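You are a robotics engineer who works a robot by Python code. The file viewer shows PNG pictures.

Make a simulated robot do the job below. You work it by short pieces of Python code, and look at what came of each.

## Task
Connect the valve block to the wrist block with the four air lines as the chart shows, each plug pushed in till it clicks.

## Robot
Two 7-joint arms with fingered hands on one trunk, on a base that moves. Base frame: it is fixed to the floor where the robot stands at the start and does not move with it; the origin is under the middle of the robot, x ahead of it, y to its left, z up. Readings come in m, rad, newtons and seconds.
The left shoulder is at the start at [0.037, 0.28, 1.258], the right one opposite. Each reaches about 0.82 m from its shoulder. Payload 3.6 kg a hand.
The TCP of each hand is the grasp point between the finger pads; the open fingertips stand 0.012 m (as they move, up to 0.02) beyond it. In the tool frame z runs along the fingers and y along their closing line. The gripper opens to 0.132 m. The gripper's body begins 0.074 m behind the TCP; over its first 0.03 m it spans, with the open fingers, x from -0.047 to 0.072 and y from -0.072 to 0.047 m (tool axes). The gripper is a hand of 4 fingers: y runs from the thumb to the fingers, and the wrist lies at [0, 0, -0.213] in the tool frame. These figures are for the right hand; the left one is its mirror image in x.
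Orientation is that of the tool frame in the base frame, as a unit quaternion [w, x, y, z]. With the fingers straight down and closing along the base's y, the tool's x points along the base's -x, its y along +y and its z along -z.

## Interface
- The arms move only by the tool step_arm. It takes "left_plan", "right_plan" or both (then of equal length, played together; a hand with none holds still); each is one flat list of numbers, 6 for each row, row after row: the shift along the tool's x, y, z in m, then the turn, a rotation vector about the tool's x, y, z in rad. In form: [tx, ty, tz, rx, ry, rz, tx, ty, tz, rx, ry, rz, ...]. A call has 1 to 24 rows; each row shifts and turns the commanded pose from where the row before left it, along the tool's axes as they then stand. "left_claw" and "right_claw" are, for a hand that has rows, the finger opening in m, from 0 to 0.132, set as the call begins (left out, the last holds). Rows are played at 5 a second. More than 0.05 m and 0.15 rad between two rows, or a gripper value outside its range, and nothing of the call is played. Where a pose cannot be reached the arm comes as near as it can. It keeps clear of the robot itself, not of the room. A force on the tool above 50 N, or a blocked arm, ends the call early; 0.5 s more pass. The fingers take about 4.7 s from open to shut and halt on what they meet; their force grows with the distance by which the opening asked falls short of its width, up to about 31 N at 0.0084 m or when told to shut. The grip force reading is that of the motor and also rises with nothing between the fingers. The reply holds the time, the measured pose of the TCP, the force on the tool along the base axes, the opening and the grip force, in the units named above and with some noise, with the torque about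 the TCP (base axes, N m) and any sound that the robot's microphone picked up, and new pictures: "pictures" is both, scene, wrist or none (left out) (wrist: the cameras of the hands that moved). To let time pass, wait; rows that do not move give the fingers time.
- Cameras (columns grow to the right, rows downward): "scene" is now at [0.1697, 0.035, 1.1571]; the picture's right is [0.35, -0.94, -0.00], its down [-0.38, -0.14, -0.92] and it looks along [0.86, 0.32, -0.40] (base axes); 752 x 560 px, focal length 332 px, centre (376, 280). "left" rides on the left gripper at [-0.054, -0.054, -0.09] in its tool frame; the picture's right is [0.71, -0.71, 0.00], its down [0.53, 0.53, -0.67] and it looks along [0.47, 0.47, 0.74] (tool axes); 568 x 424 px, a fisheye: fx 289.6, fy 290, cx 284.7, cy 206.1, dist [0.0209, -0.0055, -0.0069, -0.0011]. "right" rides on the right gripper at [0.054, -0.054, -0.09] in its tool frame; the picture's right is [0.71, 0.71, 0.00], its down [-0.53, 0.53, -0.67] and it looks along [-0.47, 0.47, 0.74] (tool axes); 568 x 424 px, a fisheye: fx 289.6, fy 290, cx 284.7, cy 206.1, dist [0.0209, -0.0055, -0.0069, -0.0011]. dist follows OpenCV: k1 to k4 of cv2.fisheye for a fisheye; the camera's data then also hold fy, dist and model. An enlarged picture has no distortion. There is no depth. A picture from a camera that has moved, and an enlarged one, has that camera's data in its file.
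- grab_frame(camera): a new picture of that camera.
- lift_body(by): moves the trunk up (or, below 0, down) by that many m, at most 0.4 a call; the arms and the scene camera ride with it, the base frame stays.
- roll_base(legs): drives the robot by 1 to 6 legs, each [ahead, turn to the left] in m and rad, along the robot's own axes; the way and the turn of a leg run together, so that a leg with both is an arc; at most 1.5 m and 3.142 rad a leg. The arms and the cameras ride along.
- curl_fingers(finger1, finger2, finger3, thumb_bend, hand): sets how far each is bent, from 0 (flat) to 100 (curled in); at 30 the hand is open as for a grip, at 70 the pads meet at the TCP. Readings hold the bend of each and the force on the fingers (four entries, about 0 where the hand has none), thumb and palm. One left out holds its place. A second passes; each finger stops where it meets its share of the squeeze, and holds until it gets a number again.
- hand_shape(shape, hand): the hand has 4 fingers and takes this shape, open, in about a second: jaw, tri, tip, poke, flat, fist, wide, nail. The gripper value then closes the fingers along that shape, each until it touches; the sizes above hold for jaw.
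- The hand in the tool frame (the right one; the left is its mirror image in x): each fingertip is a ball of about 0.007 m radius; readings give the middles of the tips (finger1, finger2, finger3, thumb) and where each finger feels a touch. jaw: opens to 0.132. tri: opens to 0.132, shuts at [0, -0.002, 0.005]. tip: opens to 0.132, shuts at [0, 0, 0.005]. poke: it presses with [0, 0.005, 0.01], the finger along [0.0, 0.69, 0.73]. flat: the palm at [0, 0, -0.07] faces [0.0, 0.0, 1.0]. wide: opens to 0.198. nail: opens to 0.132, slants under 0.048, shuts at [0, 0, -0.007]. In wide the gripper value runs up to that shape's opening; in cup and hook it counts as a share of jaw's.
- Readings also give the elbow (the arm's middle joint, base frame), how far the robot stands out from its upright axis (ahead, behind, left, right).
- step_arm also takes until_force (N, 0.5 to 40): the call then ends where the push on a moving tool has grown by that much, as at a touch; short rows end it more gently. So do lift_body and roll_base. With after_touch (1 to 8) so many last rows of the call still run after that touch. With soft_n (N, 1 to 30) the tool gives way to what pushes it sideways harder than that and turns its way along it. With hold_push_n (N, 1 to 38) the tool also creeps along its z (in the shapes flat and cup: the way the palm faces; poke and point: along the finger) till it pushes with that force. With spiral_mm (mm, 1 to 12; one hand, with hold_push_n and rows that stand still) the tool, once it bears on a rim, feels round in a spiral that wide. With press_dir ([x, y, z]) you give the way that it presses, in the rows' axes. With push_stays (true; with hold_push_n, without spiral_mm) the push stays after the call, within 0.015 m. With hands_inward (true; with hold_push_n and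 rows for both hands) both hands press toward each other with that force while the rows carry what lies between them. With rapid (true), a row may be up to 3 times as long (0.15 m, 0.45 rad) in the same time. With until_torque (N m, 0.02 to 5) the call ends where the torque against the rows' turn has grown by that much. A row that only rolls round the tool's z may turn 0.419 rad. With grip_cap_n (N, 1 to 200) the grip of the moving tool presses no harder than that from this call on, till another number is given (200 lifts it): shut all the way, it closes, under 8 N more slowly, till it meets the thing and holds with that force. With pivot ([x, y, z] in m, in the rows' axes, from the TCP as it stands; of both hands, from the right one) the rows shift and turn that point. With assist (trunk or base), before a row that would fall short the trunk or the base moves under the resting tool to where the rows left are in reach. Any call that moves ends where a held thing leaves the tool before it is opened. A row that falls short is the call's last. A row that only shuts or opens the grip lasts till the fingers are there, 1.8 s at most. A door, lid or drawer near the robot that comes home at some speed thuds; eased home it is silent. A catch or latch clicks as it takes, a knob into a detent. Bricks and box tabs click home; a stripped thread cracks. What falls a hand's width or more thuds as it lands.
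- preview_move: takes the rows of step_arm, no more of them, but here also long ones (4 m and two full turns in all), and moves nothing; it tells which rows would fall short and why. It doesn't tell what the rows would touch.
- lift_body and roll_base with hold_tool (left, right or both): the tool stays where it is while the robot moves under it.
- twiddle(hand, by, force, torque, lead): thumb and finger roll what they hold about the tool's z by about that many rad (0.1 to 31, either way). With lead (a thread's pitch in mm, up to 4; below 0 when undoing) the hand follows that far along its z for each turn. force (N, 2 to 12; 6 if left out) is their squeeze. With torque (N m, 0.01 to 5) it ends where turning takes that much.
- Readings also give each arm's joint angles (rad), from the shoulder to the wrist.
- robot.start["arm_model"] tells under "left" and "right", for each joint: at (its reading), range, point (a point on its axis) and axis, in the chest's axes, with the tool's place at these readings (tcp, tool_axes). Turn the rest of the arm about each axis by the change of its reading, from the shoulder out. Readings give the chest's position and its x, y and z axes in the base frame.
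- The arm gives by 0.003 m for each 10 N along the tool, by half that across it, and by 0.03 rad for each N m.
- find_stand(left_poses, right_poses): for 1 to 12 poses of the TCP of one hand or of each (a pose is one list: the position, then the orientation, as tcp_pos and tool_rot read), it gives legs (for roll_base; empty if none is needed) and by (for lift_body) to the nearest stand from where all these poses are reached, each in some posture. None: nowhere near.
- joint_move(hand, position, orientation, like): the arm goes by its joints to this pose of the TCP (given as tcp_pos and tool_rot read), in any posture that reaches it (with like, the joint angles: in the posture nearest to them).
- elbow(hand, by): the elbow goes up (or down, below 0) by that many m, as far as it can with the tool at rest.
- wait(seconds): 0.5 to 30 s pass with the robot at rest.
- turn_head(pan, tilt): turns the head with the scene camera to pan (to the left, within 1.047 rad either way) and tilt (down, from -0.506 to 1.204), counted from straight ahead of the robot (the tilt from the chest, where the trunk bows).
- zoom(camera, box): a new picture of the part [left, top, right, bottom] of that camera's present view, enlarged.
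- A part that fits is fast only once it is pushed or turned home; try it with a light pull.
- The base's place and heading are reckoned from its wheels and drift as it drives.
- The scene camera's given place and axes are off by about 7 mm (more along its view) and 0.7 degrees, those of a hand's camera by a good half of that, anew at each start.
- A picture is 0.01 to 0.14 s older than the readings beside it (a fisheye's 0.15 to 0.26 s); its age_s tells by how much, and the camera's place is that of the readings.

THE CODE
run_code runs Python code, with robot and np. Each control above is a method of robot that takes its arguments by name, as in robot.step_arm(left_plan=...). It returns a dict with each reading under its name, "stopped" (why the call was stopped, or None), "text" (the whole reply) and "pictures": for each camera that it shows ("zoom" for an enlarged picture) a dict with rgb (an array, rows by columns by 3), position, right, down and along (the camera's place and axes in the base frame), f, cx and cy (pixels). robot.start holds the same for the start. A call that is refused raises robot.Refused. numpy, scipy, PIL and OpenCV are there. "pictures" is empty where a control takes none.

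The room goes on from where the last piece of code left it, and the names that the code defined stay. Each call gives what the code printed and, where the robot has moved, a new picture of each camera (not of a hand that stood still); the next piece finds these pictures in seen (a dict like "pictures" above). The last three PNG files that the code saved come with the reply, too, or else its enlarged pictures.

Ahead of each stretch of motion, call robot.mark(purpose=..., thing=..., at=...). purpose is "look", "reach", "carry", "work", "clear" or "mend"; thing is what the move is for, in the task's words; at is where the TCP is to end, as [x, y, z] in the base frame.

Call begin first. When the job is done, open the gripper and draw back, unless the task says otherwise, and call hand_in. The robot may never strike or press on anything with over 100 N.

Request:
begin()

```text
The code runs in /workdir/runs/start0.
time_s: 0.0
left_tcp_pos: [0.2954, 0.364, 1.1085]
left_tool_rot: [0.0, 0.0, 1.0, -0.001]
left_force: [1.0, 0.3, -0.3]
left_ft_torque: [0.01, 0.0, 0.03]
left_width: 0.1318
left_grasp_force: 0.0
left_shape: jaw
left_bend: [30.0, 30.0, 30.0, 30.0]
left_finger forces: [0.0, 0.0, 0.1, 0.1, 0.1, 0.1]
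left_fingertips: [[-0.0734, 0.0002, 0.0048], [0.0004, 0.0722, 0.0048], [0.0731, 0.0, 0.0049], [0.0002, -0.074, 0.0054]]
left_joint angles: [0.885, 1.724, -0.682, 2.379, -1.309, 1.536, -0.634]
left_elbow: [0.1032, 0.5795, 1.327]
right_tcp_pos: [0.2874, 0.0381, 1.1368]
right_tool_rot: [0.0, 0.0, 1.0, -0.001]
right_force: [0.2, -0.2, 0.2]
right_ft_torque: [-0.01, 0.01, 0.01]
right_width: 0.1319
right_grasp_force: 0.1
right_shape: jaw
right_bend: [30.0, 30.0, 30.0, 30.0]
right_finger forces: [0.1, 0.0, 0.0, 0.0, 0.1, 0.0]
right_fingertips: [[0.0714, 0.0, 0.0052], [0.0011, 0.0715, 0.005], [-0.0717, 0.0004, 0.0048], [0.0, -0.0729, 0.0052]]
right_joint angles: [1.852, 0.386, -1.271, 1.861, 1.85, -1.499, 0.281]
right_elbow: [0.3355, -0.2454, 1.3651]
trunk travel left (down, up): [-0.526, 0.149]
robot x, y, heading: [-0.0025, 0.0005, -0.006]
stands out: [0.409, 0.25, 0.651, 0.341]
chest position: [0.0004, -0.0003, 1.2495]
chest axes: [[1.0, -0.0001, -0.0071], [0.0001, 1.0, -0.0001], [0.0071, 0.0001, 1.0]]
head pan, tilt: [0.356, 0.414]
at 0 s; pictures: scene, right, left
```

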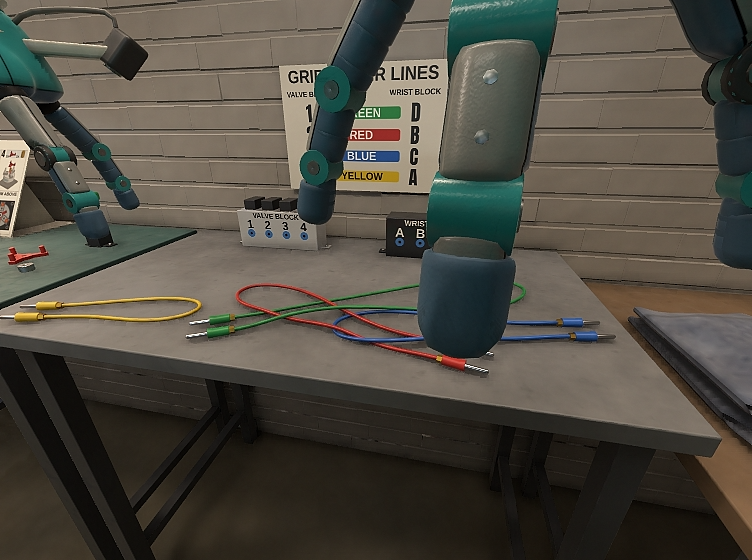

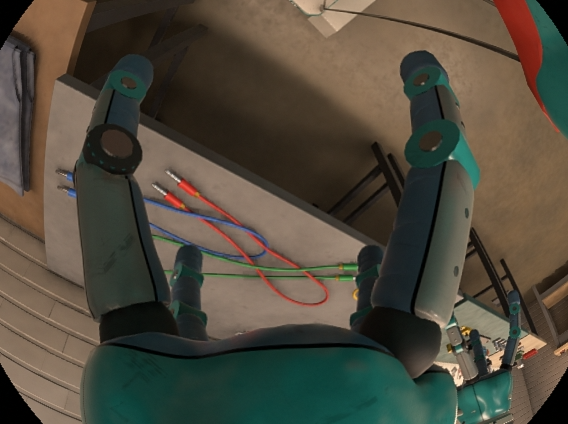

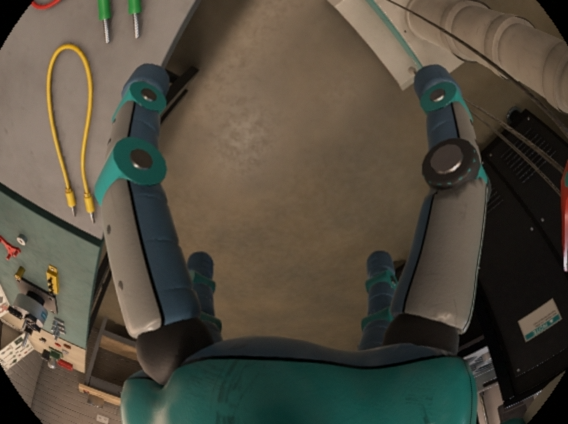

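```python
import numpy as np, json
from PIL import Image
s=robot.start
print([k for k in s.keys()])
print(s['arm_model'])
for k,p in s['pictures'].items():
    print(k,{a:(b if a!='rgb' else b.shape) for a,b in p.items()})
z1=robot.zoom(camera='scene',box=[220,50,460,270])
z2=robot.zoom(camera='scene',box=[0,230,300,400])
z3=robot.zoom(camera='scene',box=[380,240,660,420])
print(z1['text'])
print({a:(b if a!='rgb' else b.shape) for a,b in z1['pictures']['zoom'].items()})
```

```text
['stopped', 'text', 'time_s', 'left_tcp_pos', 'left_tool_rot', 'left_force', 'left_ft_torque', 'left_width', 'left_grasp_force', 'left_shape', 'left_bend', 'left_finger forces', 'left_fingertips', 'left_joint angles', 'left_elbow', 'right_tcp_pos', 'right_tool_rot', 'right_force', 'right_ft_torque', 'right_width', 'right_grasp_force', 'right_shape', 'right_bend', 'right_finger forces', 'right_fingertips', 'right_joint angles', 'right_elbow', 'trunk travel left (down, up)', 'robot x, y, heading', 'stands out', 'chest position', 'chest axes', 'head pan, tilt', 'pictures', 'arm_model']
{'left': {'at': [0.88401, 1.72491, -0.68207, 2.37871, -1.30952, 1.53572, -0.63355], 'range': [[-1.15192, 2.96706], [-0.40143, 2.56563], [-2.56563, 2.56563], [0.03491, 2.51327], [-2.86234, 2.86234], [-2.00713, 2.00713], [-3.00197, 3.00197]], 'point': [[0.0191, 0.2145, 0.0015], [0.0347, 0.2804, 0.0086], [0.0452, 0.3714, 0.0277], [0.0981, 0.5794, 0.0773], [0.1755, 0.5217, 0.0821], [0.2914, 0.364, 0.0761], [0.2918, 0.364, 0.0211]], 'axis': [[0.0002, -0.9553, -0.2956], [0.6335, -0.2286, 0.7392], [-0.1123, -0.9724, -0.2044], [0.195, 0.1802, -0.9641], [-0.592, 0.8053, 0.0308], [0.8058, 0.5922, 0.0057], [-0.0072, 0.0001, 1.0]], 'slides': [False, False, False, False, False, False, False], 'tcp': [0.293, 0.3639, -0.1368],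 'tool_axes': [[-1.0, -0.0002, -0.0072], [-0.0002, 1.0, -0.0001], [0.0072, -0.0001, -1.0]]}, 'right': {'at': [1.85267, 0.38519, -1.27112, 1.8607, 1.85075, -1.49976, 0.28135], 'range': [[-1.15192, 2.96706], [-0.40143, 2.56563], [-2.56563, 2.56563], [0.03491, 2.51327], [-2.86234, 2.86234], [-2.00713, 2.00713], [-3.00197, 3.00197]], 'point': [[0.0191, -0.2147, 0.0015], [0.0384, -0.2751, 0.026], [0.128, -0.275, 0.0532], [0.3368, -0.2457, 0.117], [0.338, -0.1491, 0.1186], [0.2837, 0.0385, 0.1044], [0.284, 0.0385, 0.0494]], 'axis': [[-0.0002, -0.9554, 0.2955], [0.2788, -0.2838, -0.9175], [0.9569, 0.0006, 0.2906], [-0.2905, -0.0119, 0.9568], [-0.2774, 0.958, -0.0723], [0.9604, 0.2785, 0.0063], [0.0065, 0.0004, -1.0]], 'slides': [False, False, False, False, False, False, False], 'tcp': [0.285, 0.0386, -0.1085], 'tool_axes': [[-1.0, -0.0009, -0.0065], [-0.0009, 1.0, 0.0004], [0.0065, 0.0004, -1.0]]}}
scene {'position': array([0.1697, 0.035 , 1.1571]), 'right': array([ 3.490e-01, -9.371e-01, -2.000e-04]), 'down': array([-0.3776, -0.1405, -0.9153]), 'along': array([ 0.8577,  0.3195, -0.4029]), 'f': 332.5, 'cx': 376.0, 'cy': 280.0, 'age_s': 0.031, 'rgb': (560, 752, 3)}
right {'position': array([ 0.2341, -0.0153,  1.2281]), 'right': array([-0.7081,  0.7061,  0.001 ]), 'down': array([0.5257, 0.5261, 0.6684]), 'along': array([ 0.4715,  0.4738, -0.7438]), 'f': 289.6, 'cx': 284.7, 'cy': 206.1, 'fy': 290.0, 'dist': array([ 0.0209, -0.0055, -0.0069, -0.0011]), 'model': 'fisheye', 'age_s': 0.191, 'rgb': (424, 568, 3)}
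left {'position': array([0.3501, 0.31  , 1.2002]), 'right': array([-0.7076, -0.7066,  0.001 ]), 'down': array([-0.5251,  0.5267,  0.6685]), 'along': array([-0.4729,  0.4724, -0.7437]), 'f': 289.6, 'cx': 284.7, 'cy': 206.1, 'fy': 290.0, 'dist': array([ 0.0209, -0.0055, -0.0069, -0.0011]), 'model': 'fisheye', 'age_s': 0.164, 'rgb': (424, 568, 3)}
2.55 times; it has an f, cx and cy of its own
{'position': array([0.1697, 0.035 , 1.1571]), 'right': array([ 3.490e-01, -9.371e-01, -2.000e-04]), 'down': array([-0.3776, -0.1405, -0.9153]), 'along': array([ 0.8577,  0.3195, -0.4029]), 'f': 846.3, 'cx': 467.6, 'cy': 585.5, 'age_s': 0.031, 'rgb': (560, 752, 3)}
at 0 s; pictures: 002_zoom.png, 003_zoom.png, 004_zoom.png
```

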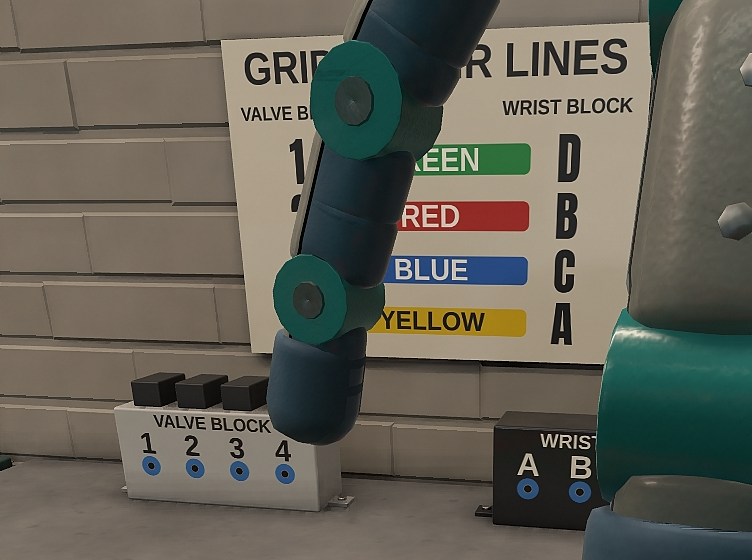

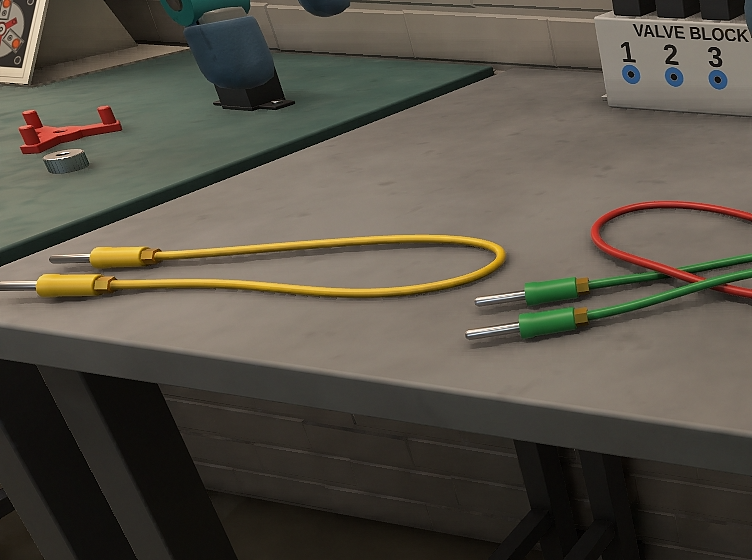

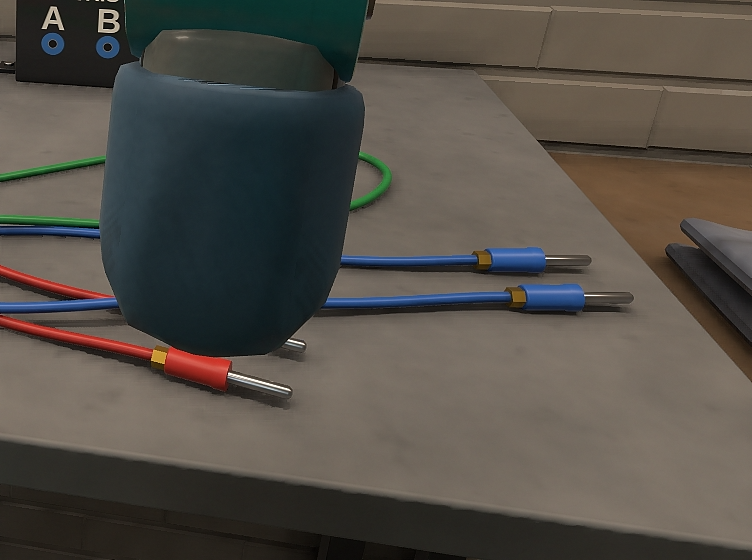

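```python
import cv2
from scipy.spatial.transform import Rotation as Rot
def ray(p,u,v):
    if p.get('model')=='fisheye':
        K=np.array([[p['f'],0,p['cx']],[0,p['fy'],p['cy']],[0,0,1.]])
        x,y=cv2.fisheye.undistortPoints(np.array([[[u,v]]],float),K,np.array(p['dist'],float))[0,0]
    else:
        x=(u-p['cx'])/p['f']; y=(v-p['cy'])/p.get('fy',p['f'])
    d=x*np.array(p['right'])+y*np.array(p['down'])+np.array(p['along'])
    return np.array(p['position']),d/np.linalg.norm(d)
def proj(p,X):
    d=np.array(X,float)-np.array(p['position'])
    c=np.array([d@p['right'],d@p['down'],d@p['along']])
    if p.get('model')=='fisheye':
        r=np.hypot(c[0],c[1]); th=np.arctan2(r,c[2]); k=p['dist']
        td=th*(1+k[0]*th**2+k[1]*th**4+k[2]*th**6+k[3]*th**8)
        return np.array([p['cx']+p['f']*td*c[0]/max(r,1e-9),p['cy']+p['fy']*td*c[1]/max(r,1e-9)])
    return np.array([p['cx']+p['f']*c[0]/c[2],p['cy']+p.get('fy',p['f'])*c[1]/c[2]])
def tri(rays):
    A=np.zeros((3,3));b=np.zeros(3)
    for o,d in rays:
        M=np.eye(3)-np.outer(d,d);A+=M;b+=M@o
    X=np.linalg.solve(A,b)
    return X,[float(np.linalg.norm(np.cross(X-o,d))) for o,d in rays]
def onz(p,u,v,z):
    o,d=ray(p,u,v); return o+d*(z-o[2])/d[2]
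np.set_printoptions(precision=4,suppress=True,linewidth=160)
def Z(cam,box):
    return robot.zoom(camera=cam,box=[int(round(b)) for b in box])['pictures']['zoom']
S0=s['pictures']['scene'];R0=s['pictures']['right'];L0=s['pictures']['left']
z1=z1['pictures']['zoom'];z2=z2['pictures']['zoom'];z3=z3['pictures']['zoom']
zr=Z('right',[140,150,380,320])
zl=Z('left',[20,0,200,240])
zc=Z('scene',[220,260,440,380])
```

```text
at 0 s; pictures: 005_zoom.png, 006_zoom.png, 007_zoom.png
```

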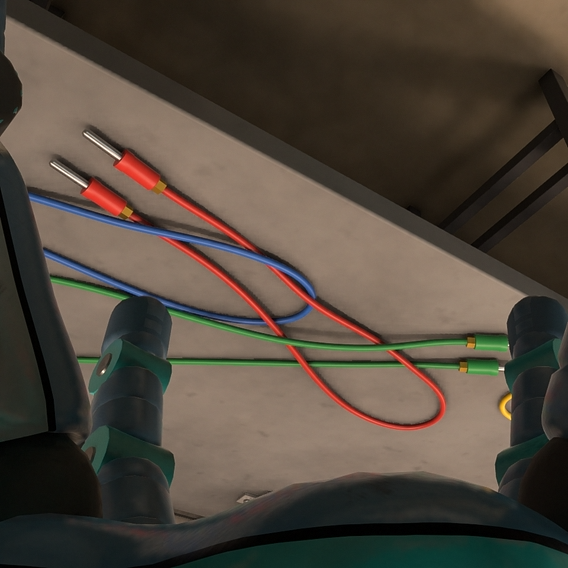

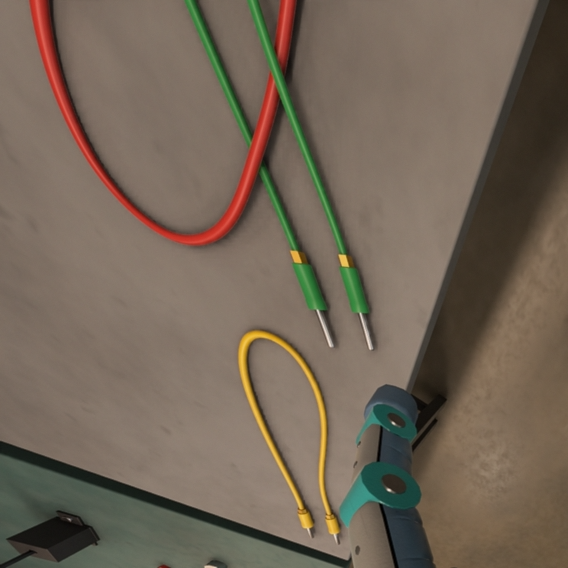

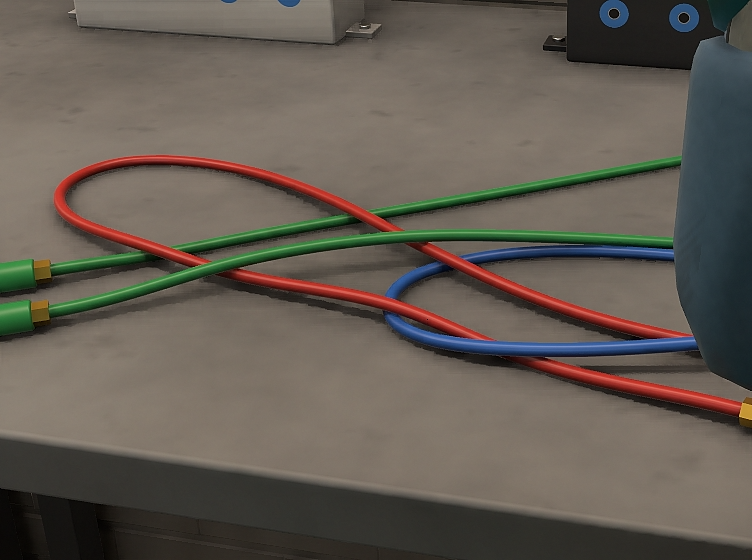

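```python
print('red near tip',tri([ray(z3,292,393),ray(zr,84,133)]))
print('red near nut',tri([ray(z3,160,358),ray(zr,160,186)]))
print('red far tip',tri([ray(z3,305,347),ray(zr,51,163)]))
print('green near nut',tri([ray(z2,581,314),ray(zr,471,343),ray(zl,346,261)]))
print('green far nut',tri([ray(z2,583,286),ray(zr,463,367),ray(zl,298,257)]))
print('green near tip',tri([ray(z2,466,335),ray(zl,371,350)]))
print('green far tip',tri([ray(z2,475,302),ray(zl,332,347)]))
print('yel far tip',tri([ray(z2,50,259),ray(zl,311,537)]))
print('yel far nut',tri([ray(z2,150,256),ray(zl,304,511)]))
print('yel near nut',tri([ray(z2,104,285),ray(zl,331,517)]))
```

```text
red near tip (array([0.5175, 0.022 , 0.8964]), [0.0020674077680893996, 0.0020674077680893233])
red near nut (array([0.5179, 0.0814, 0.8995]), [0.0021429504922448155, 0.002142950492244794])
red far tip (array([0.5566, 0.0183, 0.8954]), [0.0023912561096145805, 0.002391256109614497])
green near nut (array([0.487 , 0.3947, 0.8889]), [0.010769116189608784, 0.0030635593982680904, 0.007845648050809973])
green far nut (array([0.5181, 0.4223, 0.8864]), [0.011122246127712968, 0.003775964885899272, 0.007647767299604938])
green near tip (array([0.4486, 0.4424, 0.8871]), [0.009783502580773722, 0.009783502580773496])
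green far tip (array([0.4784, 0.4686, 0.8865]), [0.00992668334542062, 0.00992668334542074])
yel far tip (array([0.4097, 0.7557, 0.9036]), [0.010966705842557338, 0.01096670584255739])
yel far nut (array([0.4346, 0.7027, 0.9025]), [0.012499203692580028, 0.012499203692580098])
yel near nut (array([0.4019, 0.6874, 0.9019]), [0.012343227254721093, 0.012343227254721124])
at 0 s; pictures: none, as the robot has not moved
```

```python
def topview(p,z,x0,x1,y0,y1,res=0.001,name='top.png',grid=0.1):
    xs=np.arange(x1,x0,-res); ys=np.arange(y1,y0,-res)
    X,Y=np.meshgrid(xs,ys,indexing='ij')
    D=np.stack([X,Y,np.full_like(X,z)],-1)-np.array(p['position'])
    a=D@p['right'];b=D@p['down'];c=D@p['along']
    if p.get('model')=='fisheye':
        r=np.hypot(a,b); th=np.arctan2(r,c); k=p['dist']
        td=th*(1+k[0]*th**2+k[1]*th**4+k[2]*th**6+k[3]*th**8)
        u=p['cx']+p['f']*td*a/r; v=p['cy']+p['fy']*td*b/r
    else:
        u=p['cx']+p['f']*a/c; v=p['cy']+p['f']*b/c; u[c<0]=-10
    im=cv2.remap(np.ascontiguousarray(p['rgb']),u.astype('f4'),v.astype('f4'),cv2.INTER_CUBIC)
    if grid:
        for x in np.arange(np.ceil(x0/grid)*grid,x1,grid):
            r=int(round((x1-x)/res)); cv2.line(im,(0,r),(im.shape[1],r),(200,200,200),1); cv2.putText(im,'%.2f'%x,(2,r-2),0,0.4,(255,255,255),1)
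        for y in np.arange(np.ceil(y0/grid)*grid,y1,grid):
            c_=int(round((y1-y)/res)); cv2.line(im,(c_,0),(c_,im.shape[0]),(200,200,200),1); cv2.putText(im,'%.2f'%y,(c_+2,12),0,0.4,(255,255,255),1)
    if name: Image.fromarray(im).save(name)
    return im
topview(S0,0.888,0.3,1.15,-0.35,0.9,res=0.001)
for n,(u,v) in dict(vl=(127,498),vr=(318,511),vrb=(341,497),wl=(493,525)).items(): print(n,onz(z1,u,v,0.884))
for n,(u,v) in dict(fr=(720,436),fl=(0,333),br=(556,251),bl=(197,230)).items(): print(n,onz(S0,u,v,0.884))
zb=Z('scene',[230,190,340,260])
```

```text
vl [0.8399 0.6652 0.884 ]
vr [0.8724 0.4566 0.884 ]
vrb [0.921  0.4568 0.884 ]
wl [0.8941 0.2789 0.884 ]
fr [ 0.5114 -0.1998  0.884 ]
fl [0.3703 0.7105 0.884 ]
br [ 1.082  -0.1133  0.884 ]
bl [0.9181 0.9054 0.884 ]
at 0 s; pictures: top.png
```

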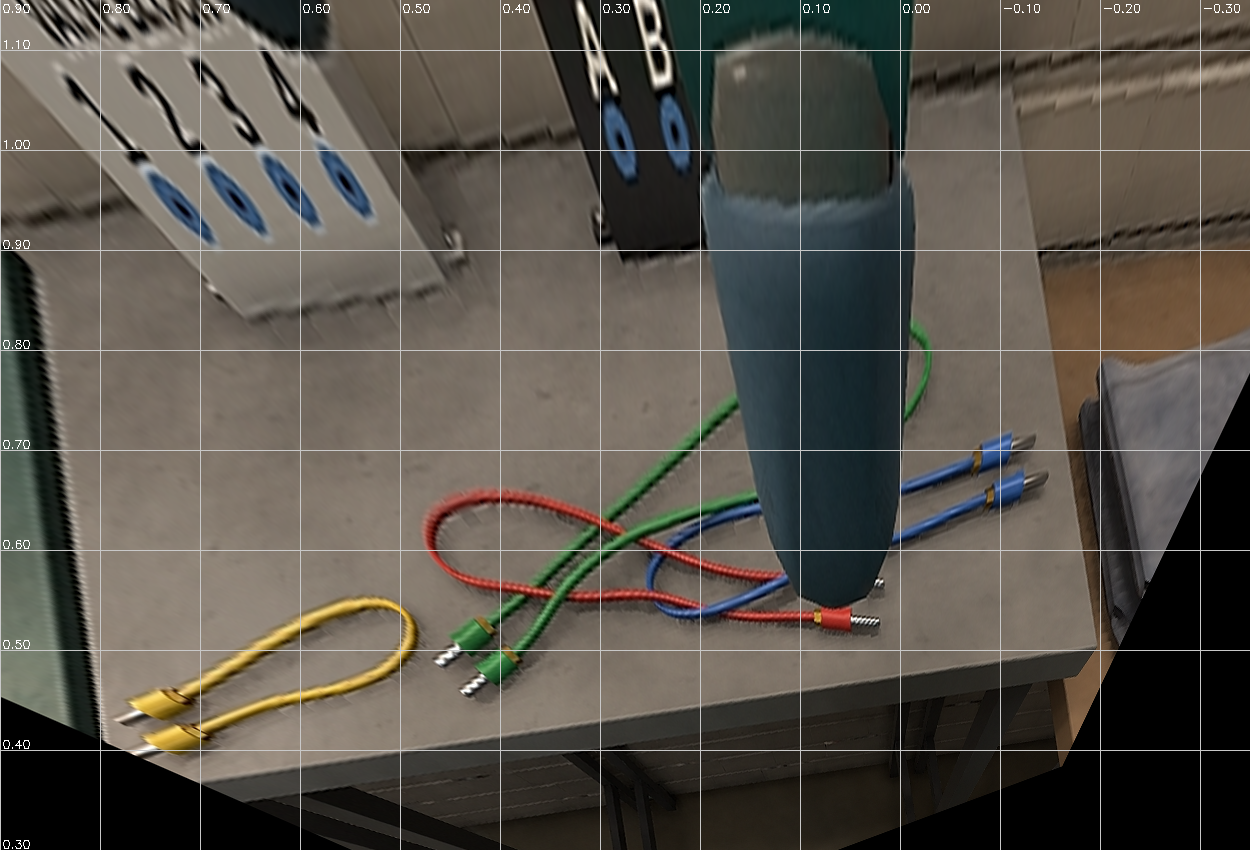

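```python
def up(p,name,k=2):
    Image.fromarray(p['rgb']).resize((p['rgb'].shape[1]*k,p['rgb'].shape[0]*k),Image.LANCZOS).save(name)
zf=Z('scene',[0,20,200,260])
zp=Z('scene',[425,335,505,395])
im=np.concatenate([zf['rgb'],zp['rgb']],1); Image.fromarray(im).save('a.png')
up(zb,'b.png')
im=np.concatenate([L0['rgb'],R0['rgb']],0); Image.fromarray(im).resize((1136,1696),Image.LANCZOS).save('c.png')
```

```text
at 0 s; pictures: a.png, b.png, c.png
```

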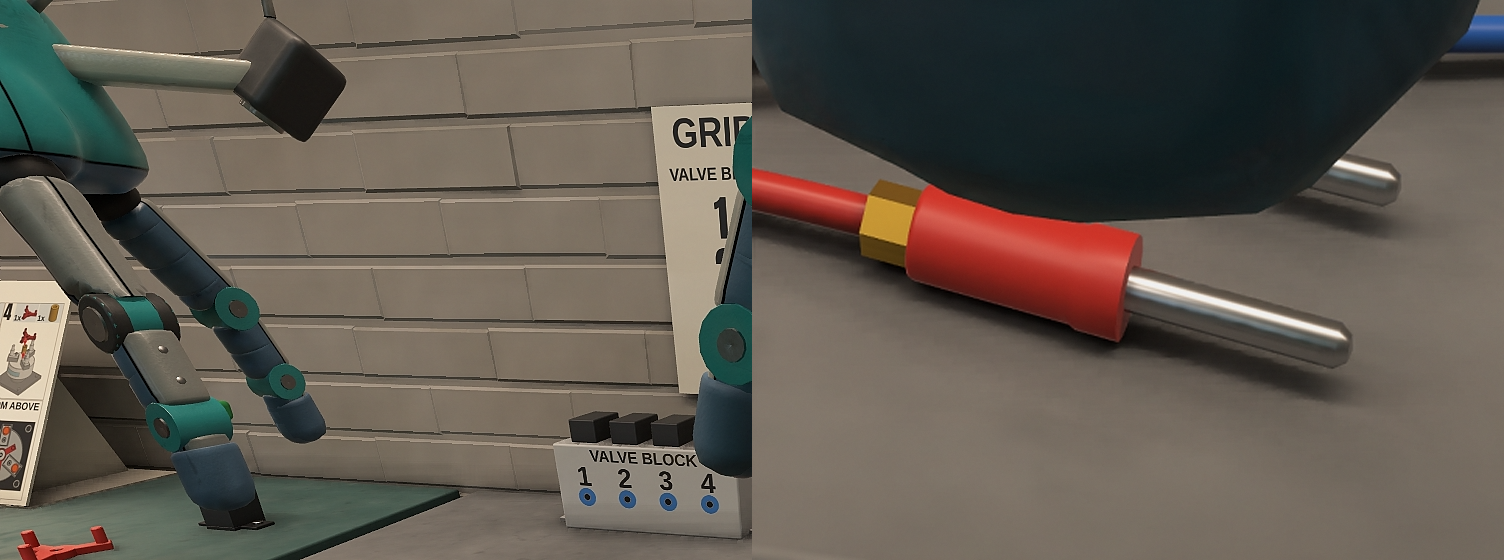

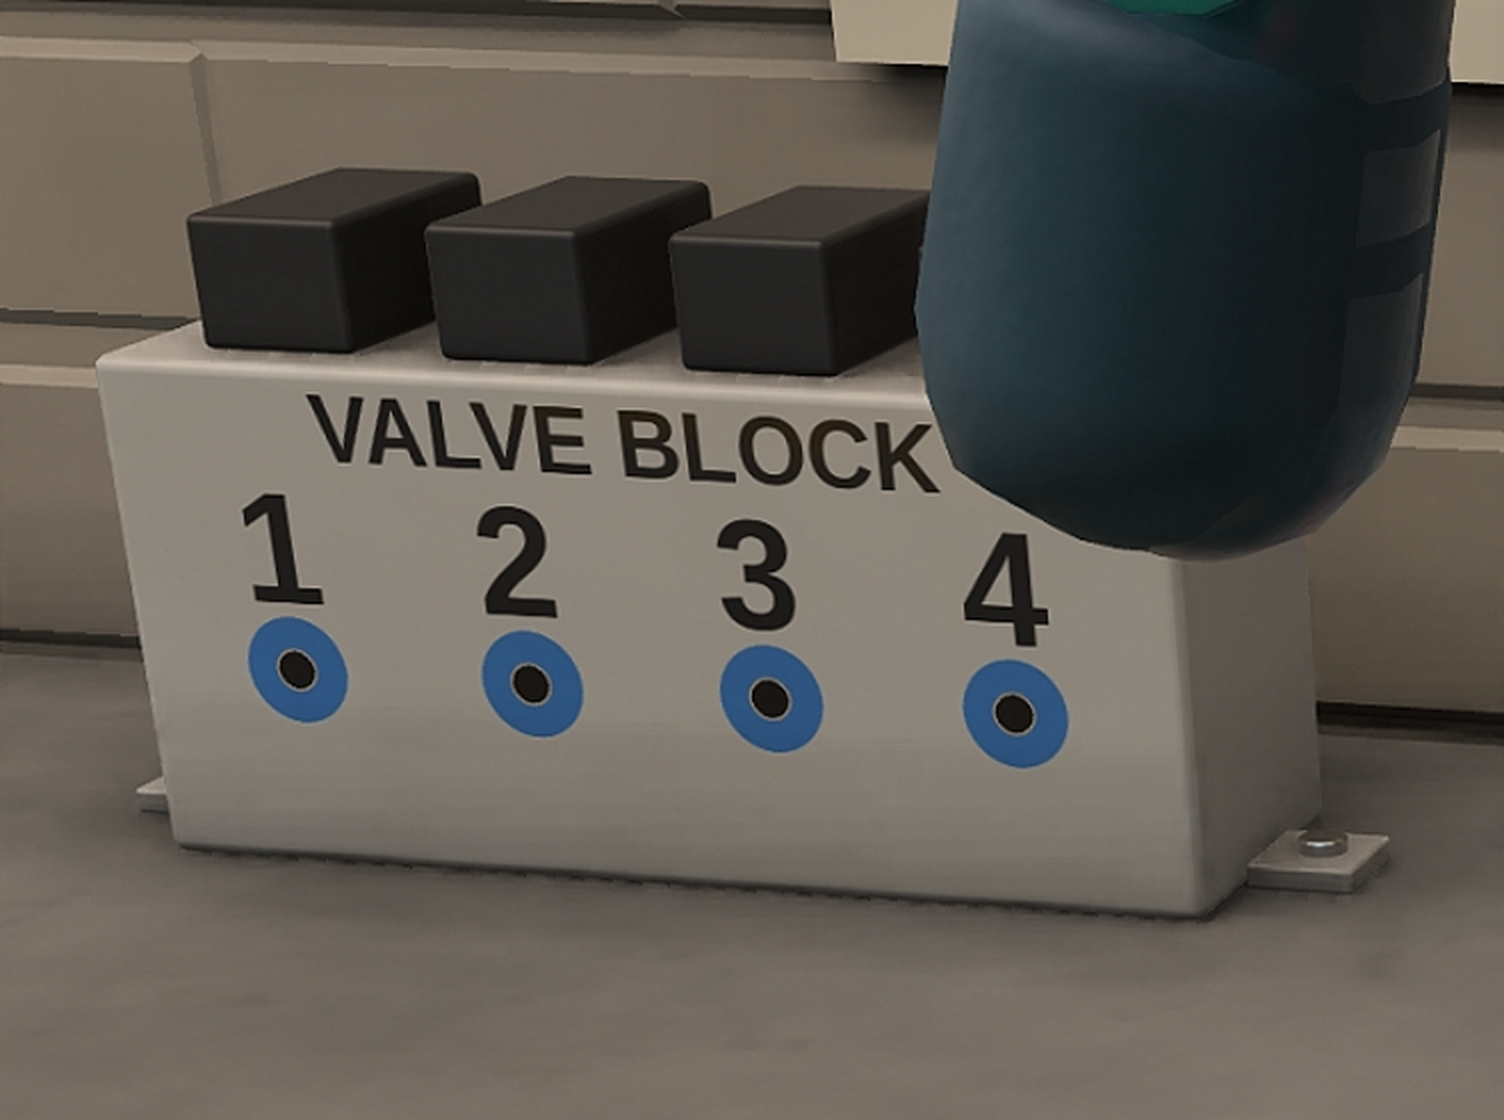

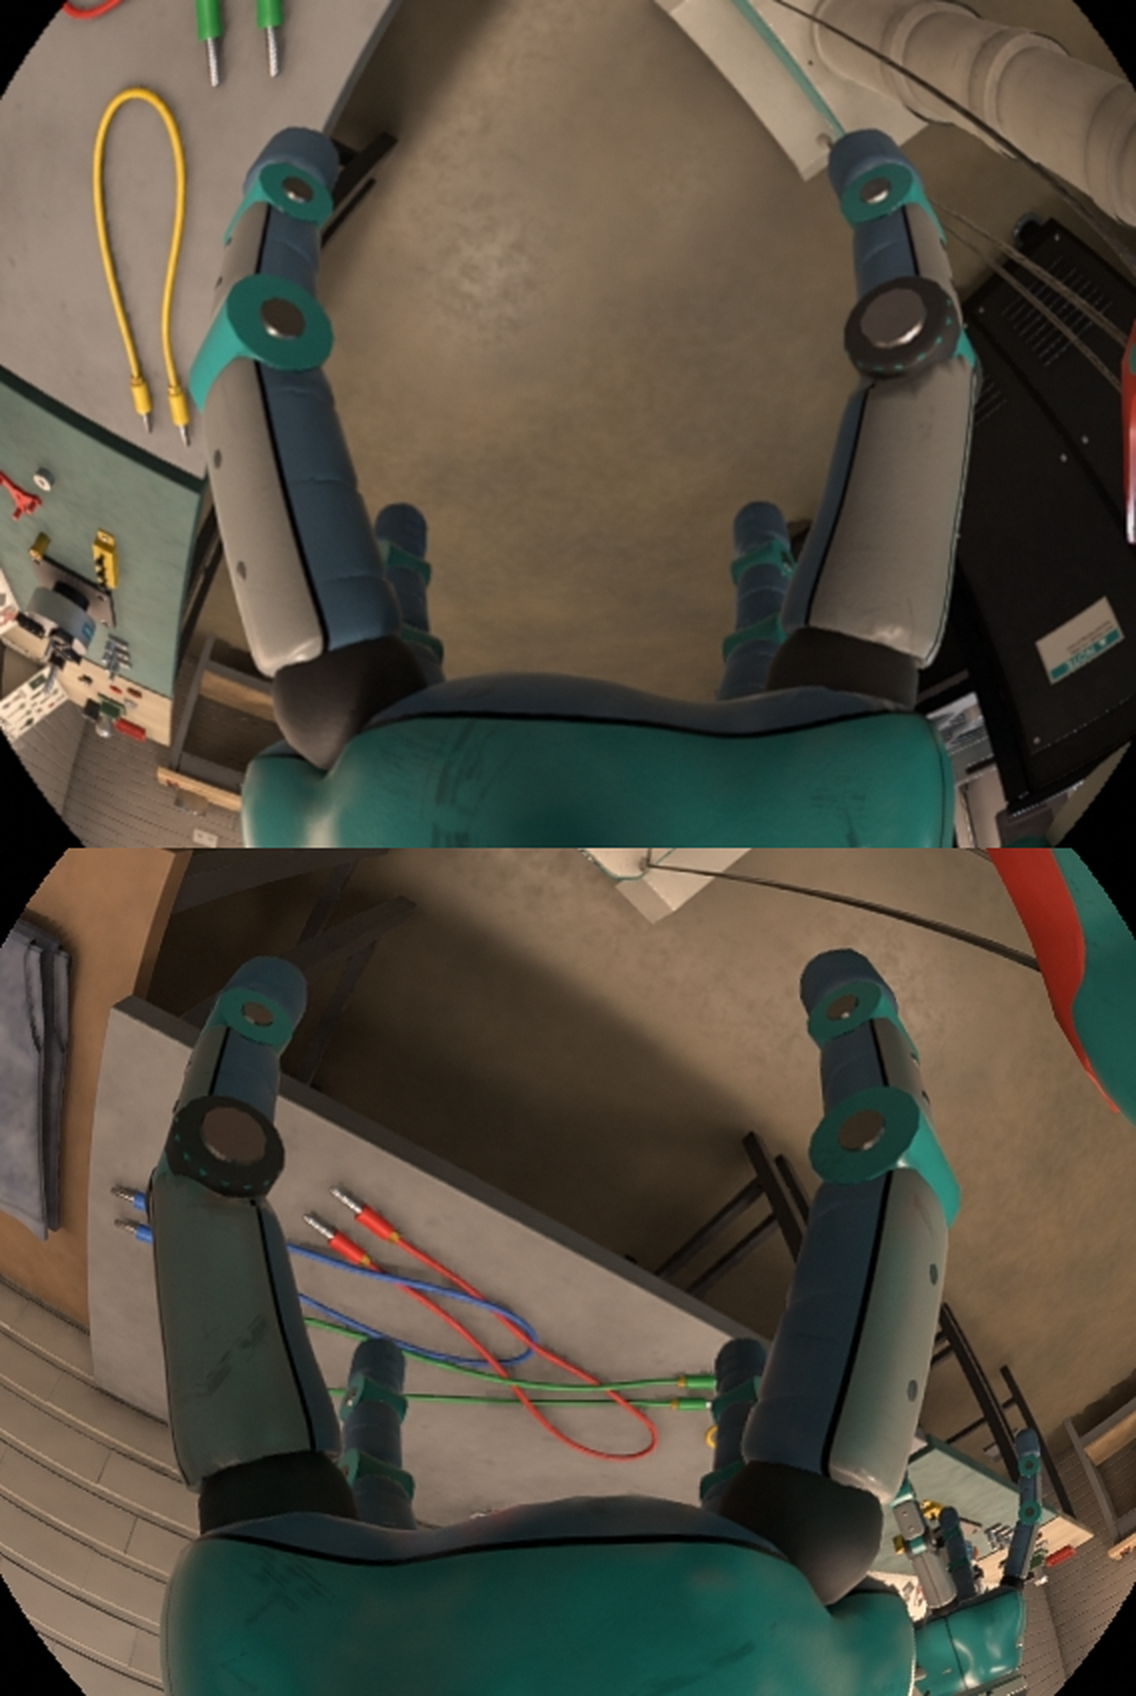

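```python
def onplane(p,u,v,X0,n):
    o,d=ray(p,u,v); n=np.array(n,float); return o+d*((np.array(X0)-o)@n)/(d@n)
for z in (0.05,0.2):
    print('base corner L',onz(L0,403,90,z),'R',onz(R0,327,37,z), onz(L0,328,0,z))
for n,(u,v) in dict(foot=(514,115),c1=(527,110),c2=(402,262),c3=(505,405)).items():
    print(n,onz(L0,u,v,0.02),onz(L0,u,v,0.6))
# finger joints of the right finger2 in the plane x=tcp
T=np.array(s['right_tcp_pos'])
for n,(u,v) in dict(tipend=(318,444),dist=(322,298),mid=(372,98)).items():
    print(n,onplane(z1,u,v,T,[1,0,0])-T)
T=np.array(s['left_tcp_pos'])
for n,(u,v) in dict(tipend=(308,442),dist=(280,381),mid=(230,308),base=(110,190),palm=(148,170),cam1=(345,75),cam2=(305,140),cam3=(270,18)).items():
    print(n,onplane(zf,u,v,T if n[:3]!='cam' else T+[0,-.054,0],[0,1,0])-T)
# plug
P=[onz(zp,u-752,v,0.892) for u,v in [(1350,345),(1130,288),(915,232),(868,217)]]
print(P,[np.linalg.norm(P[i]-P[i+1]) for i in range(3)])
d=(P[1]-zp['position'])@zp['along']; print('mm/px',d/zp['f']*1000,'collar',110*d/zp['f'],'stem',47*d/zp['f'])
U=np.array([0.988,0.153,0]);V=np.array([-0.153,0.988,0])
a=onz(zb,176/2,845/2,0.884);b=onz(zb,1200/2,917/2,0.884);print(a,b)
for u,v in [(297,669),(531,684),(769,698),(1014,712),(100,362),(190,216)]:
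    X=onplane(zb,u/2,v/2,(a+b)/2,U);print(X,X@U,X@V)
```

```text
base corner L [-0.269   0.2155  0.05  ] R [0.2417 0.2268 0.05  ] [0.2193 0.2161 0.05  ]
base corner L [-0.1882  0.2278  0.2   ] R [0.2407 0.1959 0.2   ] [0.2364 0.2284 0.2   ]
foot [-0.801  -0.2508  0.02  ] [-0.2353  0.0248  0.6   ]
c1 [-0.8311 -0.3454  0.02  ] [-0.2506 -0.0233  0.6   ]
c2 [-1.3787  0.8462  0.02  ] [-0.5291  0.5827  0.6   ]
c3 [-123.2513   12.974     0.02  ] [-62.5083   6.7504   0.6   ]
tipend [ 0.      0.0666 -0.0139]
dist [0.     0.0641 0.0086]
mid [0.     0.0544 0.0344]
tipend [ 0.0906  0.     -0.0175]
dist [0.0868 0.     0.0071]
mid [0.077  0.     0.0343]
base [0.0524 0.     0.0707]
palm [0.0651 0.     0.0775]
cam1 [ 0.1021 -0.054   0.1069]
cam2 [ 0.082  -0.054   0.0857]
cam3 [ 0.0809 -0.054   0.1178]
[array([0.5219, 0.0199, 0.892 ]), array([0.5238, 0.0482, 0.892 ]), array([0.5258, 0.0772, 0.892 ]), array([0.5268, 0.0839, 0.892 ])] [np.float64(0.028286240480497694), np.float64(0.029135997168387412), np.float64(0.006763139047576294)]
mm/px 0.1336388880784647 collar 0.014700277688631115 stem 0.006281027739687839
[0.839  0.6622 0.884 ] [0.8702 0.4538 0.884 ]
[0.8434 0.6302 0.9212] 0.9297283257303748 0.49358768704751677
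[0.8508 0.5825 0.921 ] 0.9297283257303748 0.4453370777658308
[0.8582 0.535  0.9211] 0.9297283257303747 0.39723600801412196
[0.8656 0.487  0.9212] 0.9297283257303747 0.3487492254360031
[0.8387 0.6606 0.9782] 0.9297283257303747 0.5243961344256675
[0.8423 0.6376 1.0059] 0.9297283257303748 0.5010311495701456
at 0 s; pictures: none, as the robot has not moved
```

```python
AM=s['arm_model']
def fk(h,q,full=False):
    m=AM[h];R=np.eye(3);t=np.zeros(3);pts=[];axs=[]
    for i in range(7):
        p=np.array(m['point'][i]);a=np.array(m['axis'][i]);a=a/np.linalg.norm(a)
        pts.append(R@p+t);axs.append(R@a)
        Ri=cv2.Rodrigues(a*(q[i]-m['at'][i]))[0]
        t=t+R@(p-Ri@p);R=R@Ri
    P=R@np.array(m['tcp'])+t;Q=R@np.array(m['tool_axes']).T
    return (P,Q,np.array(pts),np.array(axs)) if full else (P,Q)
def rv(R): return Rot.from_matrix(R).as_rotvec()
def ik(h,P,Q,q0,it=60,mar=0.08):
    rg=np.array(AM[h]['range']);lo=rg[:,0]+mar;hi=rg[:,1]-mar;q=np.array(q0,float)
    for k in range(it):
        p,R,pts,axs=fk(h,q,True)
        e=np.r_[P-p,0.2*rv(Q@R.T)]
        if np.linalg.norm(e)<3e-4: break
        J=np.r_[np.cross(axs,p-pts).T,0.2*axs.T]
        w=np.ones(7)
        for _ in range(3):
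            Jw=J*w;dq=w*(Jw.T@np.linalg.solve(Jw@Jw.T+2e-4*np.eye(6),e))
            bad=((q>=hi-1e-6)&(dq>0))|((q<=lo+1e-6)&(dq<0))
            if not bad.any():break
            w[bad]=0
        dq*=min(1,0.35/max(1e-9,np.abs(dq).max()));q=np.clip(q+dq,lo,hi)
    return q,np.linalg.norm(e)
def Rz(a): return Rot.from_rotvec([0,0,a]).as_matrix()
DD={'right':np.array([1,-1,0])/2**.5,'left':np.array([-1,-1,0])/2**.5}
def Htool(h):  # columns: d, lateral(left), z in tool axes
    d=DD[h];z=np.array([0,0,1.]);return np.c_[d,np.cross(d,z),z]
def grasp_R(h,yaw,th=np.radians(45)):
    p=np.array([np.cos(yaw),np.sin(yaw),0]);k=np.array([0,0,1.])
    z=-np.cos(th)*k+np.sin(th)*p;d=np.sin(th)*k+np.cos(th)*p
    return np.c_[d,np.cross(d,z),z]@Htool(h).T
def pinch_tool(h): return Htool(h)@np.array([-0.0135,0,0.005])
def grasp_pose(h,X,yaw,th=np.radians(45)):
    R=grasp_R(h,yaw,th);return np.array(X)-R@pinch_tool(h),R
plugs=dict(Yn=(0.517,0.625,100),Yf=(0.553,0.63,100),Gn=(0.54,0.325,122),Gf=(0.575,0.346,122),Rn=(0.53,-0.012,-101),Rf=(0.57,-0.022,-101),Bn=(0.635,-0.2,-79),Bf=(0.675,-0.19,-79))
ports={'1':0.493,'2':0.445,'3':0.397,'4':0.349,'A':0.105,'B':0.057,'C':0.009,'D':-0.039}
rng=np.random.default_rng(0)
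def reach(h,X,yaw,st,n=6):
    u,v,hd,cz=st
    P,R=grasp_pose(h,X,yaw);Rb=Rz(hd)
    P=Rb.T@(P-np.array([u,v,cz]));R=Rb.T@R
    rg=np.array(AM[h]['range']);best=9
    for k in range(n):
        q0=np.array(AM[h]['at']) if k==0 else rng.uniform(rg[:,0],rg[:,1])
        q,e=ik(h,P,R,q0,40);best=min(best,e)
        if e<1e-3:break
    return best
import time;t=time.time()
for st in [(0.22,0.23,0,1.25),(0.28,0.23,0,1.25),(0.28,0.23,0,1.35),(0.33,0.23,0,1.30)]:
    print(st)
    for h in('left','right'):
        print(' ',h,{k:int(1000*reach(h,(a,b,0.892),np.radians(y),st)) for k,(a,b,y) in plugs.items()},{k:int(1000*reach(h,(0.91,v,0.921),0,st)) for k,v in ports.items()})
print(time.time()-t)
```

```text
(0.22, 0.23, 0, 1.25)
  left {'Yn': 0, 'Yf': 0, 'Gn': 0, 'Gf': 0, 'Rn': 0, 'Rf': 0, 'Bn': 143, 'Bf': 142} {'1': 0, '2': 0, '3': 0, '4': 0, 'A': 72, 'B': 83, 'C': 110, 'D': 140}
  right {'Yn': 106, 'Yf': 94, 'Gn': 0, 'Gf': 0, 'Rn': 0, 'Rf': 0, 'Bn': 0, 'Bf': 0} {'1': 136, '2': 106, '3': 79, '4': 69, 'A': 0, 'B': 0, 'C': 0, 'D': 0}
(0.28, 0.23, 0, 1.25)
  left {'Yn': 0, 'Yf': 0, 'Gn': 0, 'Gf': 0, 'Rn': 0, 'Rf': 0, 'Bn': 120, 'Bf': 112} {'1': 0, '2': 0, '3': 0, '4': 0, 'A': 21, 'B': 48, 'C': 79, 'D': 111}
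  right {'Yn': 84, 'Yf': 99, 'Gn': 0, 'Gf': 0, 'Rn': 0, 'Rf': 0, 'Bn': 0, 'Bf': 0} {'1': 108, '2': 75, '3': 45, '4': 18, 'A': 0, 'B': 0, 'C': 0, 'D': 0}
(0.28, 0.23, 0, 1.35)
  left {'Yn': 0, 'Yf': 0, 'Gn': 0, 'Gf': 0, 'Rn': 0, 'Rf': 0, 'Bn': 144, 'Bf': 173} {'1': 0, '2': 0, '3': 0, '4': 0, 'A': 53, 'B': 79, 'C': 109, 'D': 141}
  right {'Yn': 106, 'Yf': 122, 'Gn': 0, 'Gf': 0, 'Rn': 0, 'Rf': 0, 'Bn': 0, 'Bf': 0} {'1': 139, '2': 106, '3': 76, '4': 50, 'A': 0, 'B': 0, 'C': 0, 'D': 0}
(0.33, 0.23, 0, 1.3)
  left {'Yn': 0, 'Yf': 0, 'Gn': 0, 'Gf': 0, 'Rn': 0, 'Rf': 0, 'Bn': 122, 'Bf': 142} {'1': 0, '2': 0, '3': 0, '4': 0, 'A': 10, 'B': 39, 'C': 73, 'D': 108}
  right {'Yn': 147, 'Yf': 95, 'Gn': 0, 'Gf': 0, 'Rn': 0, 'Rf': 0, 'Bn': 0, 'Bf': 0} {'1': 107, '2': 69, '3': 35, '4': 6, 'A': 0, 'B': 0, 'C': 0, 'D': 0}
2.892394542694092
at 0 s; pictures: none, as the robot has not moved
```

```python
HD=0.152
def T2B(X): return Rz(HD)@np.array(X,float)
def B2T(X): return Rz(-HD)@np.array(X,float)
def quat(R):
    q=Rot.from_matrix(R).as_quat();return [float(q[3]),float(q[0]),float(q[1]),float(q[2])]
def Rq(q): return Rot.from_quat([q[1],q[2],q[3],q[0]]).as_matrix()
def pl(h,n):
    if n in plugs: a,b,y=plugs[n];X=(a,b,0.892)
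    else: X=(0.91,ports[n],0.921);y=0
    P,R=grasp_pose(h,T2B(X),np.radians(y)+HD);return [float(x) for x in P]+quat(R)
for L,R_ in [(['Yf','A','Yn','4'],[]),([],['Bf','3','Bn','C']),(['Yf','A','Yn','4','Gn','1','Rf','2'],['Gf','D','Rn','B']),(['Gn','1','Rf','2'],['Gf','D','Rn','B','Bf','3','Bn','C']),(['Yf','A','Yn','4','Gn','1','Rf','2'],['Gf','D','Rn','B','Bf','3','Bn','C'])]:
    kw={}
    if L: kw['left_poses']=[pl('left',n) for n in L]
    if R_: kw['right_poses']=[pl('right',n) for n in R_]
    t=time.time();r=robot.find_stand(**kw);print(L,R_,r['text'],time.time()-t)
    if r.get('legs'):
        x=np.zeros(3);hd=0
        for a,b in r['legs']:
            x+=a*np.sinc(b/2/np.pi)*np.array([np.cos(hd+b/2),np.sin(hd+b/2),0]);hd+=b
        print('  ->',B2T(x),np.degrees(hd-HD))
```

```text
['Yf', 'A', 'Yn', '4'] [] legs: [[0.225, 0.0]]
by: -0.1 0.4152398109436035
  -> [ 0.2224 -0.0341  0.    ] -8.708958485988513
[] ['Bf', '3', 'Bn', 'C'] legs: [[0.0, 1.052], [0.6047, 0.0], [0.0, -1.052]]
by: 0.0 0.5333013534545898
  -> [0.3759 0.4737 0.    ] -8.708958485988513
['Yf', 'A', 'Yn', '4', 'Gn', '1', 'Rf', '2'] ['Gf', 'D', 'Rn', 'B'] legs: [[0.0, 0.644], [0.375, 0.0], [0.0, -0.644]]
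by: 0.0 0.6421689987182617
  -> [0.3305 0.1771 0.    ] -8.708958485988513
['Gn', '1', 'Rf', '2'] ['Gf', 'D', 'Rn', 'B', 'Bf', '3', 'Bn', 'C'] legs: None
by: None 0.5658109188079834
['Yf', 'A', 'Yn', '4', 'Gn', '1', 'Rf', '2'] ['Gf', 'D', 'Rn', 'B', 'Bf', '3', 'Bn', 'C'] legs: None
by: None 0.43406105041503906
at 0 s; pictures: scene
```

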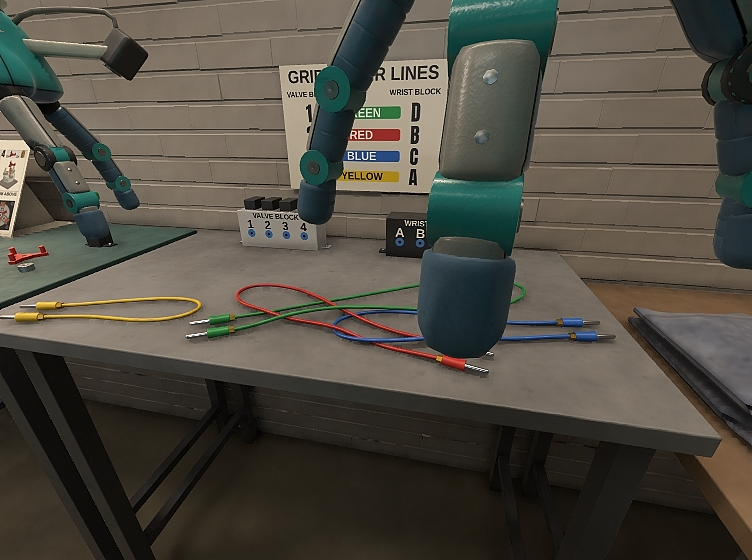

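```python
last=dict(s)
def cur(h): return np.array(last[h+'_tcp_pos']),Rq(last[h+'_tool_rot'])
def rows_from(P0,R0,poses):
    out=[]
    for P,R in poses:
        out+=list(R0.T@(P-P0))+list(rv(R0.T@R));P0,R0=P,R
    return [float(x) for x in out]
def vpose(h,X,yaw,st,th=45):
    u,v,hd,dz=st
    Xr=Rz(np.radians(hd)).T@(np.array(X)-[u,v,dz])
    return grasp_pose(h,Xr,np.radians(yaw-hd),np.radians(th))
def seq(h,names,st):
    ps=[];lab=[]
    for n in names:
        if n in plugs:
            a,b,y=plugs[n]
            for z in (0.97,0.892,0.97): ps.append(vpose(h,(a,b,z),y,st));lab.append(n)
        else:
            for u,z in ((0.85,0.95),(0.91,0.921)): ps.append(vpose(h,(u,ports[n],z),0,st));lab.append(n)
    return ps,lab
st=(0.28,0.19,-10,0.0)
for h,names in (('left',['Yf','A','Yn','4','Gn','1','Rf','2']),('right',['Gf','D','Rn','B','Bn','C'])):
    ps,lab=seq(h,names,st)
    try:
        r=robot.preview_move(**{h+'_plan':rows_from(*cur(h),ps)});print(list(enumerate(lab,1)));print(r['text']);print({k:v for k,v in r.items() if k not in('text','pictures')})
    except Exception as e: print(e)
```

```text
row 17 goes too far
[(1, 'Gf'), (2, 'Gf'), (3, 'Gf'), (4, 'D'), (5, 'D'), (6, 'Rn'), (7, 'Rn'), (8, 'Rn'), (9, 'B'), (10, 'B'), (11, 'Bn'), (12, 'Bn'), (13, 'Bn'), (14, 'C'), (15, 'C')]
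right hand would fall short: row 6, 7, 8, 9, 11, 12, 13, 14 (row 6: the arm would meet the robot's body; short by 0.298 m and 1.344 rad; another posture of the arm reaches the last pose; with assist the robot looks for a place from which the rows are in reach)
right fingertips at the last pose, as now bent (base frame): [[0.705, -0.11, 0.967], [0.634, -0.122, 0.895], [0.616, -0.022, 0.896], [0.687, -0.009, 0.968]]
{'stopped': None, 'right hand would fall short': "row 6, 7, 8, 9, 11, 12, 13, 14 (row 6: the arm would meet the robot's body; short by 0.298 m and 1.344 rad; another posture of the arm reaches the last pose; with assist the robot looks for a place from which the rows are in reach)", 'right fingertips at the last pose, as now bent (base frame)': [[0.705, -0.11, 0.967], [0.634, -0.122, 0.895], [0.616, -0.022, 0.896], [0.687, -0.009, 0.968]]}
at 0 s; pictures: scene
```

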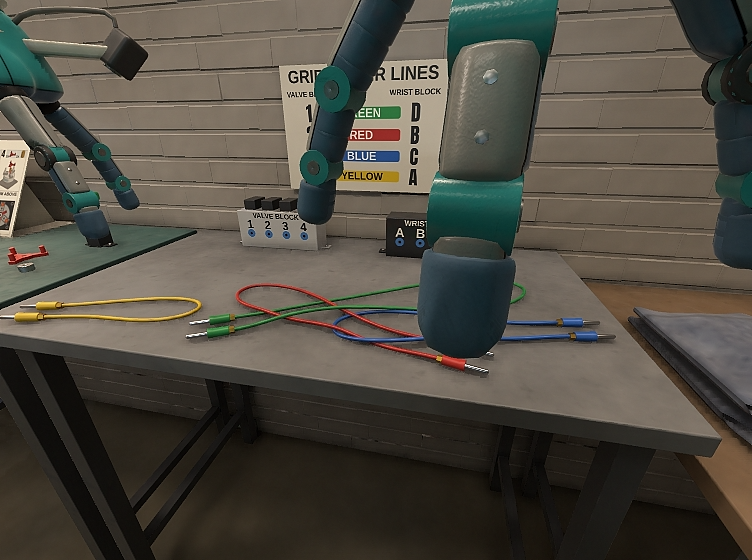

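```python
def prev(h,ps,start=None):
    r=robot.preview_move(**{h+'_plan':rows_from(*(start or cur(h)),ps)})
    return r.get(h+' hand would fall short')
def short(m):
    if not m or m in('none','no row'): return 'ok'
    import re
    return re.sub(r'; (with assist|another posture|the last|a shift|no ).*','',m)[:110]
def test(h,n,st):
    home=vpose(h,(0.82,0.42 if h=='left' else 0.03,0.97),0,st)
    if n in plugs:
        a,b,y=plugs[n];ps=[home,vpose(h,(a,b,0.95),y,st),vpose(h,(a,b,0.892),y,st)]
    else: ps=[home,vpose(h,(0.85,ports[n],0.93),0,st),vpose(h,(0.92,ports[n],0.921),0,st)]
    return short(prev(h,ps))
t=time.time()
for st in [(0.22,0.2,-20,0),(0.22,0.2,0,0),(0.22,0.2,0,0.08),(0.22,0.2,30,0),(0.26,0.2,0,0.1)]:
    print(st)
    for h,ns in (('left',['Yf','A','Gn','1','Rf']),('right',['Gf','D','Rn','Bn','3'])):
        for n in ns: print('   ',h,n,test(h,n,st))
print(time.time()-t)
```

```text
(0.22, 0.2, -20, 0)
    left Yf ok
    left A ok
    left Gn ok
    left 1 ok
    left Rf row 2, 3 (row 2: the arm would meet the other arm; short by 0.04 m and 0.14 rad
    right Gf row 2, 3 (row 2: the arm would meet the robot's body; short by 0.142 m and 0.75 rad
    right D row 3 (row 3: joint 7 at its end (1 is at the shoulder); short by 0.052 m and 0.0 rad
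    right Rn ok
    right Bn ok
    right 3 row 2, 3 (row 2: the arm would meet the robot's body; short by 0.288 m and 0.0 rad
(0.22, 0.2, 0, 0)
    left Yf ok
    left A row 2, 3 (row 2: the arm would meet the other arm; short by 0.028 m and 0.0 rad
    left Gn row 2, 3 (row 2: the arm would meet the other arm; short by 0.185 m and 1.292 rad
    left 1 ok
    left Rf row 2, 3 (row 2: the arm would meet the other arm; short by 0.211 m and 0.716 rad
    right Gf ok
    right D ok
    right Rn ok
    right Bn ok
    right 3 row 2, 3 (row 2: the arm would meet the robot's body; short by 0.128 m and 0.0 rad
(0.22, 0.2, 0, 0.08)
    left Yf ok
    left A row 2, 3 (row 2: the arm would meet the other arm; short by 0.061 m and 0.0 rad
    left Gn ok
    left 1 ok
    left Rf ok
    right Gf ok
    right D ok
    right Rn ok
    right Bn ok
    right 3 row 2, 3 (row 2: the arm would meet the robot's body; short by 0.159 m and 0.0 rad
(0.22, 0.2, 30, 0)
    left Yf ok
    left A row 2, 3 (row 2: the arm would meet the robot's body; short by 0.271 m and 0.0 rad
    left Gn row 2, 3 (row 2: the arm would meet the robot's body; short by 0.236 m and 1.641 rad
    left 1 row 2, 3 (row 2: the arm would meet the other arm; short by 0.044 m and 0.0 rad
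    left Rf row 2, 3 (row 2: the arm would meet the robot's body; short by 0.313 m and 1.065 rad
    right Gf ok
    right D ok
    right Rn ok
    right Bn ok
    right 3 ok
(0.26, 0.2, 0, 0.1)
    left Yf ok
    left A row 2, 3 (row 2: the arm would meet the robot's body; short by 0.045 m and 0.0 rad
    left Gn ok
    left 1 ok
    left Rf row 2 (row 2: joint 5 at its end (1 is at the shoulder); short by 0.459 m and 1.553 rad
    right Gf ok
    right D ok
    right Rn ok
    right Bn ok
    right 3 row 2, 3 (row 2: the arm would meet the robot's body; short by 0.151 m and 0.0 rad
33.04279065132141
at 0 s; pictures: scene
```

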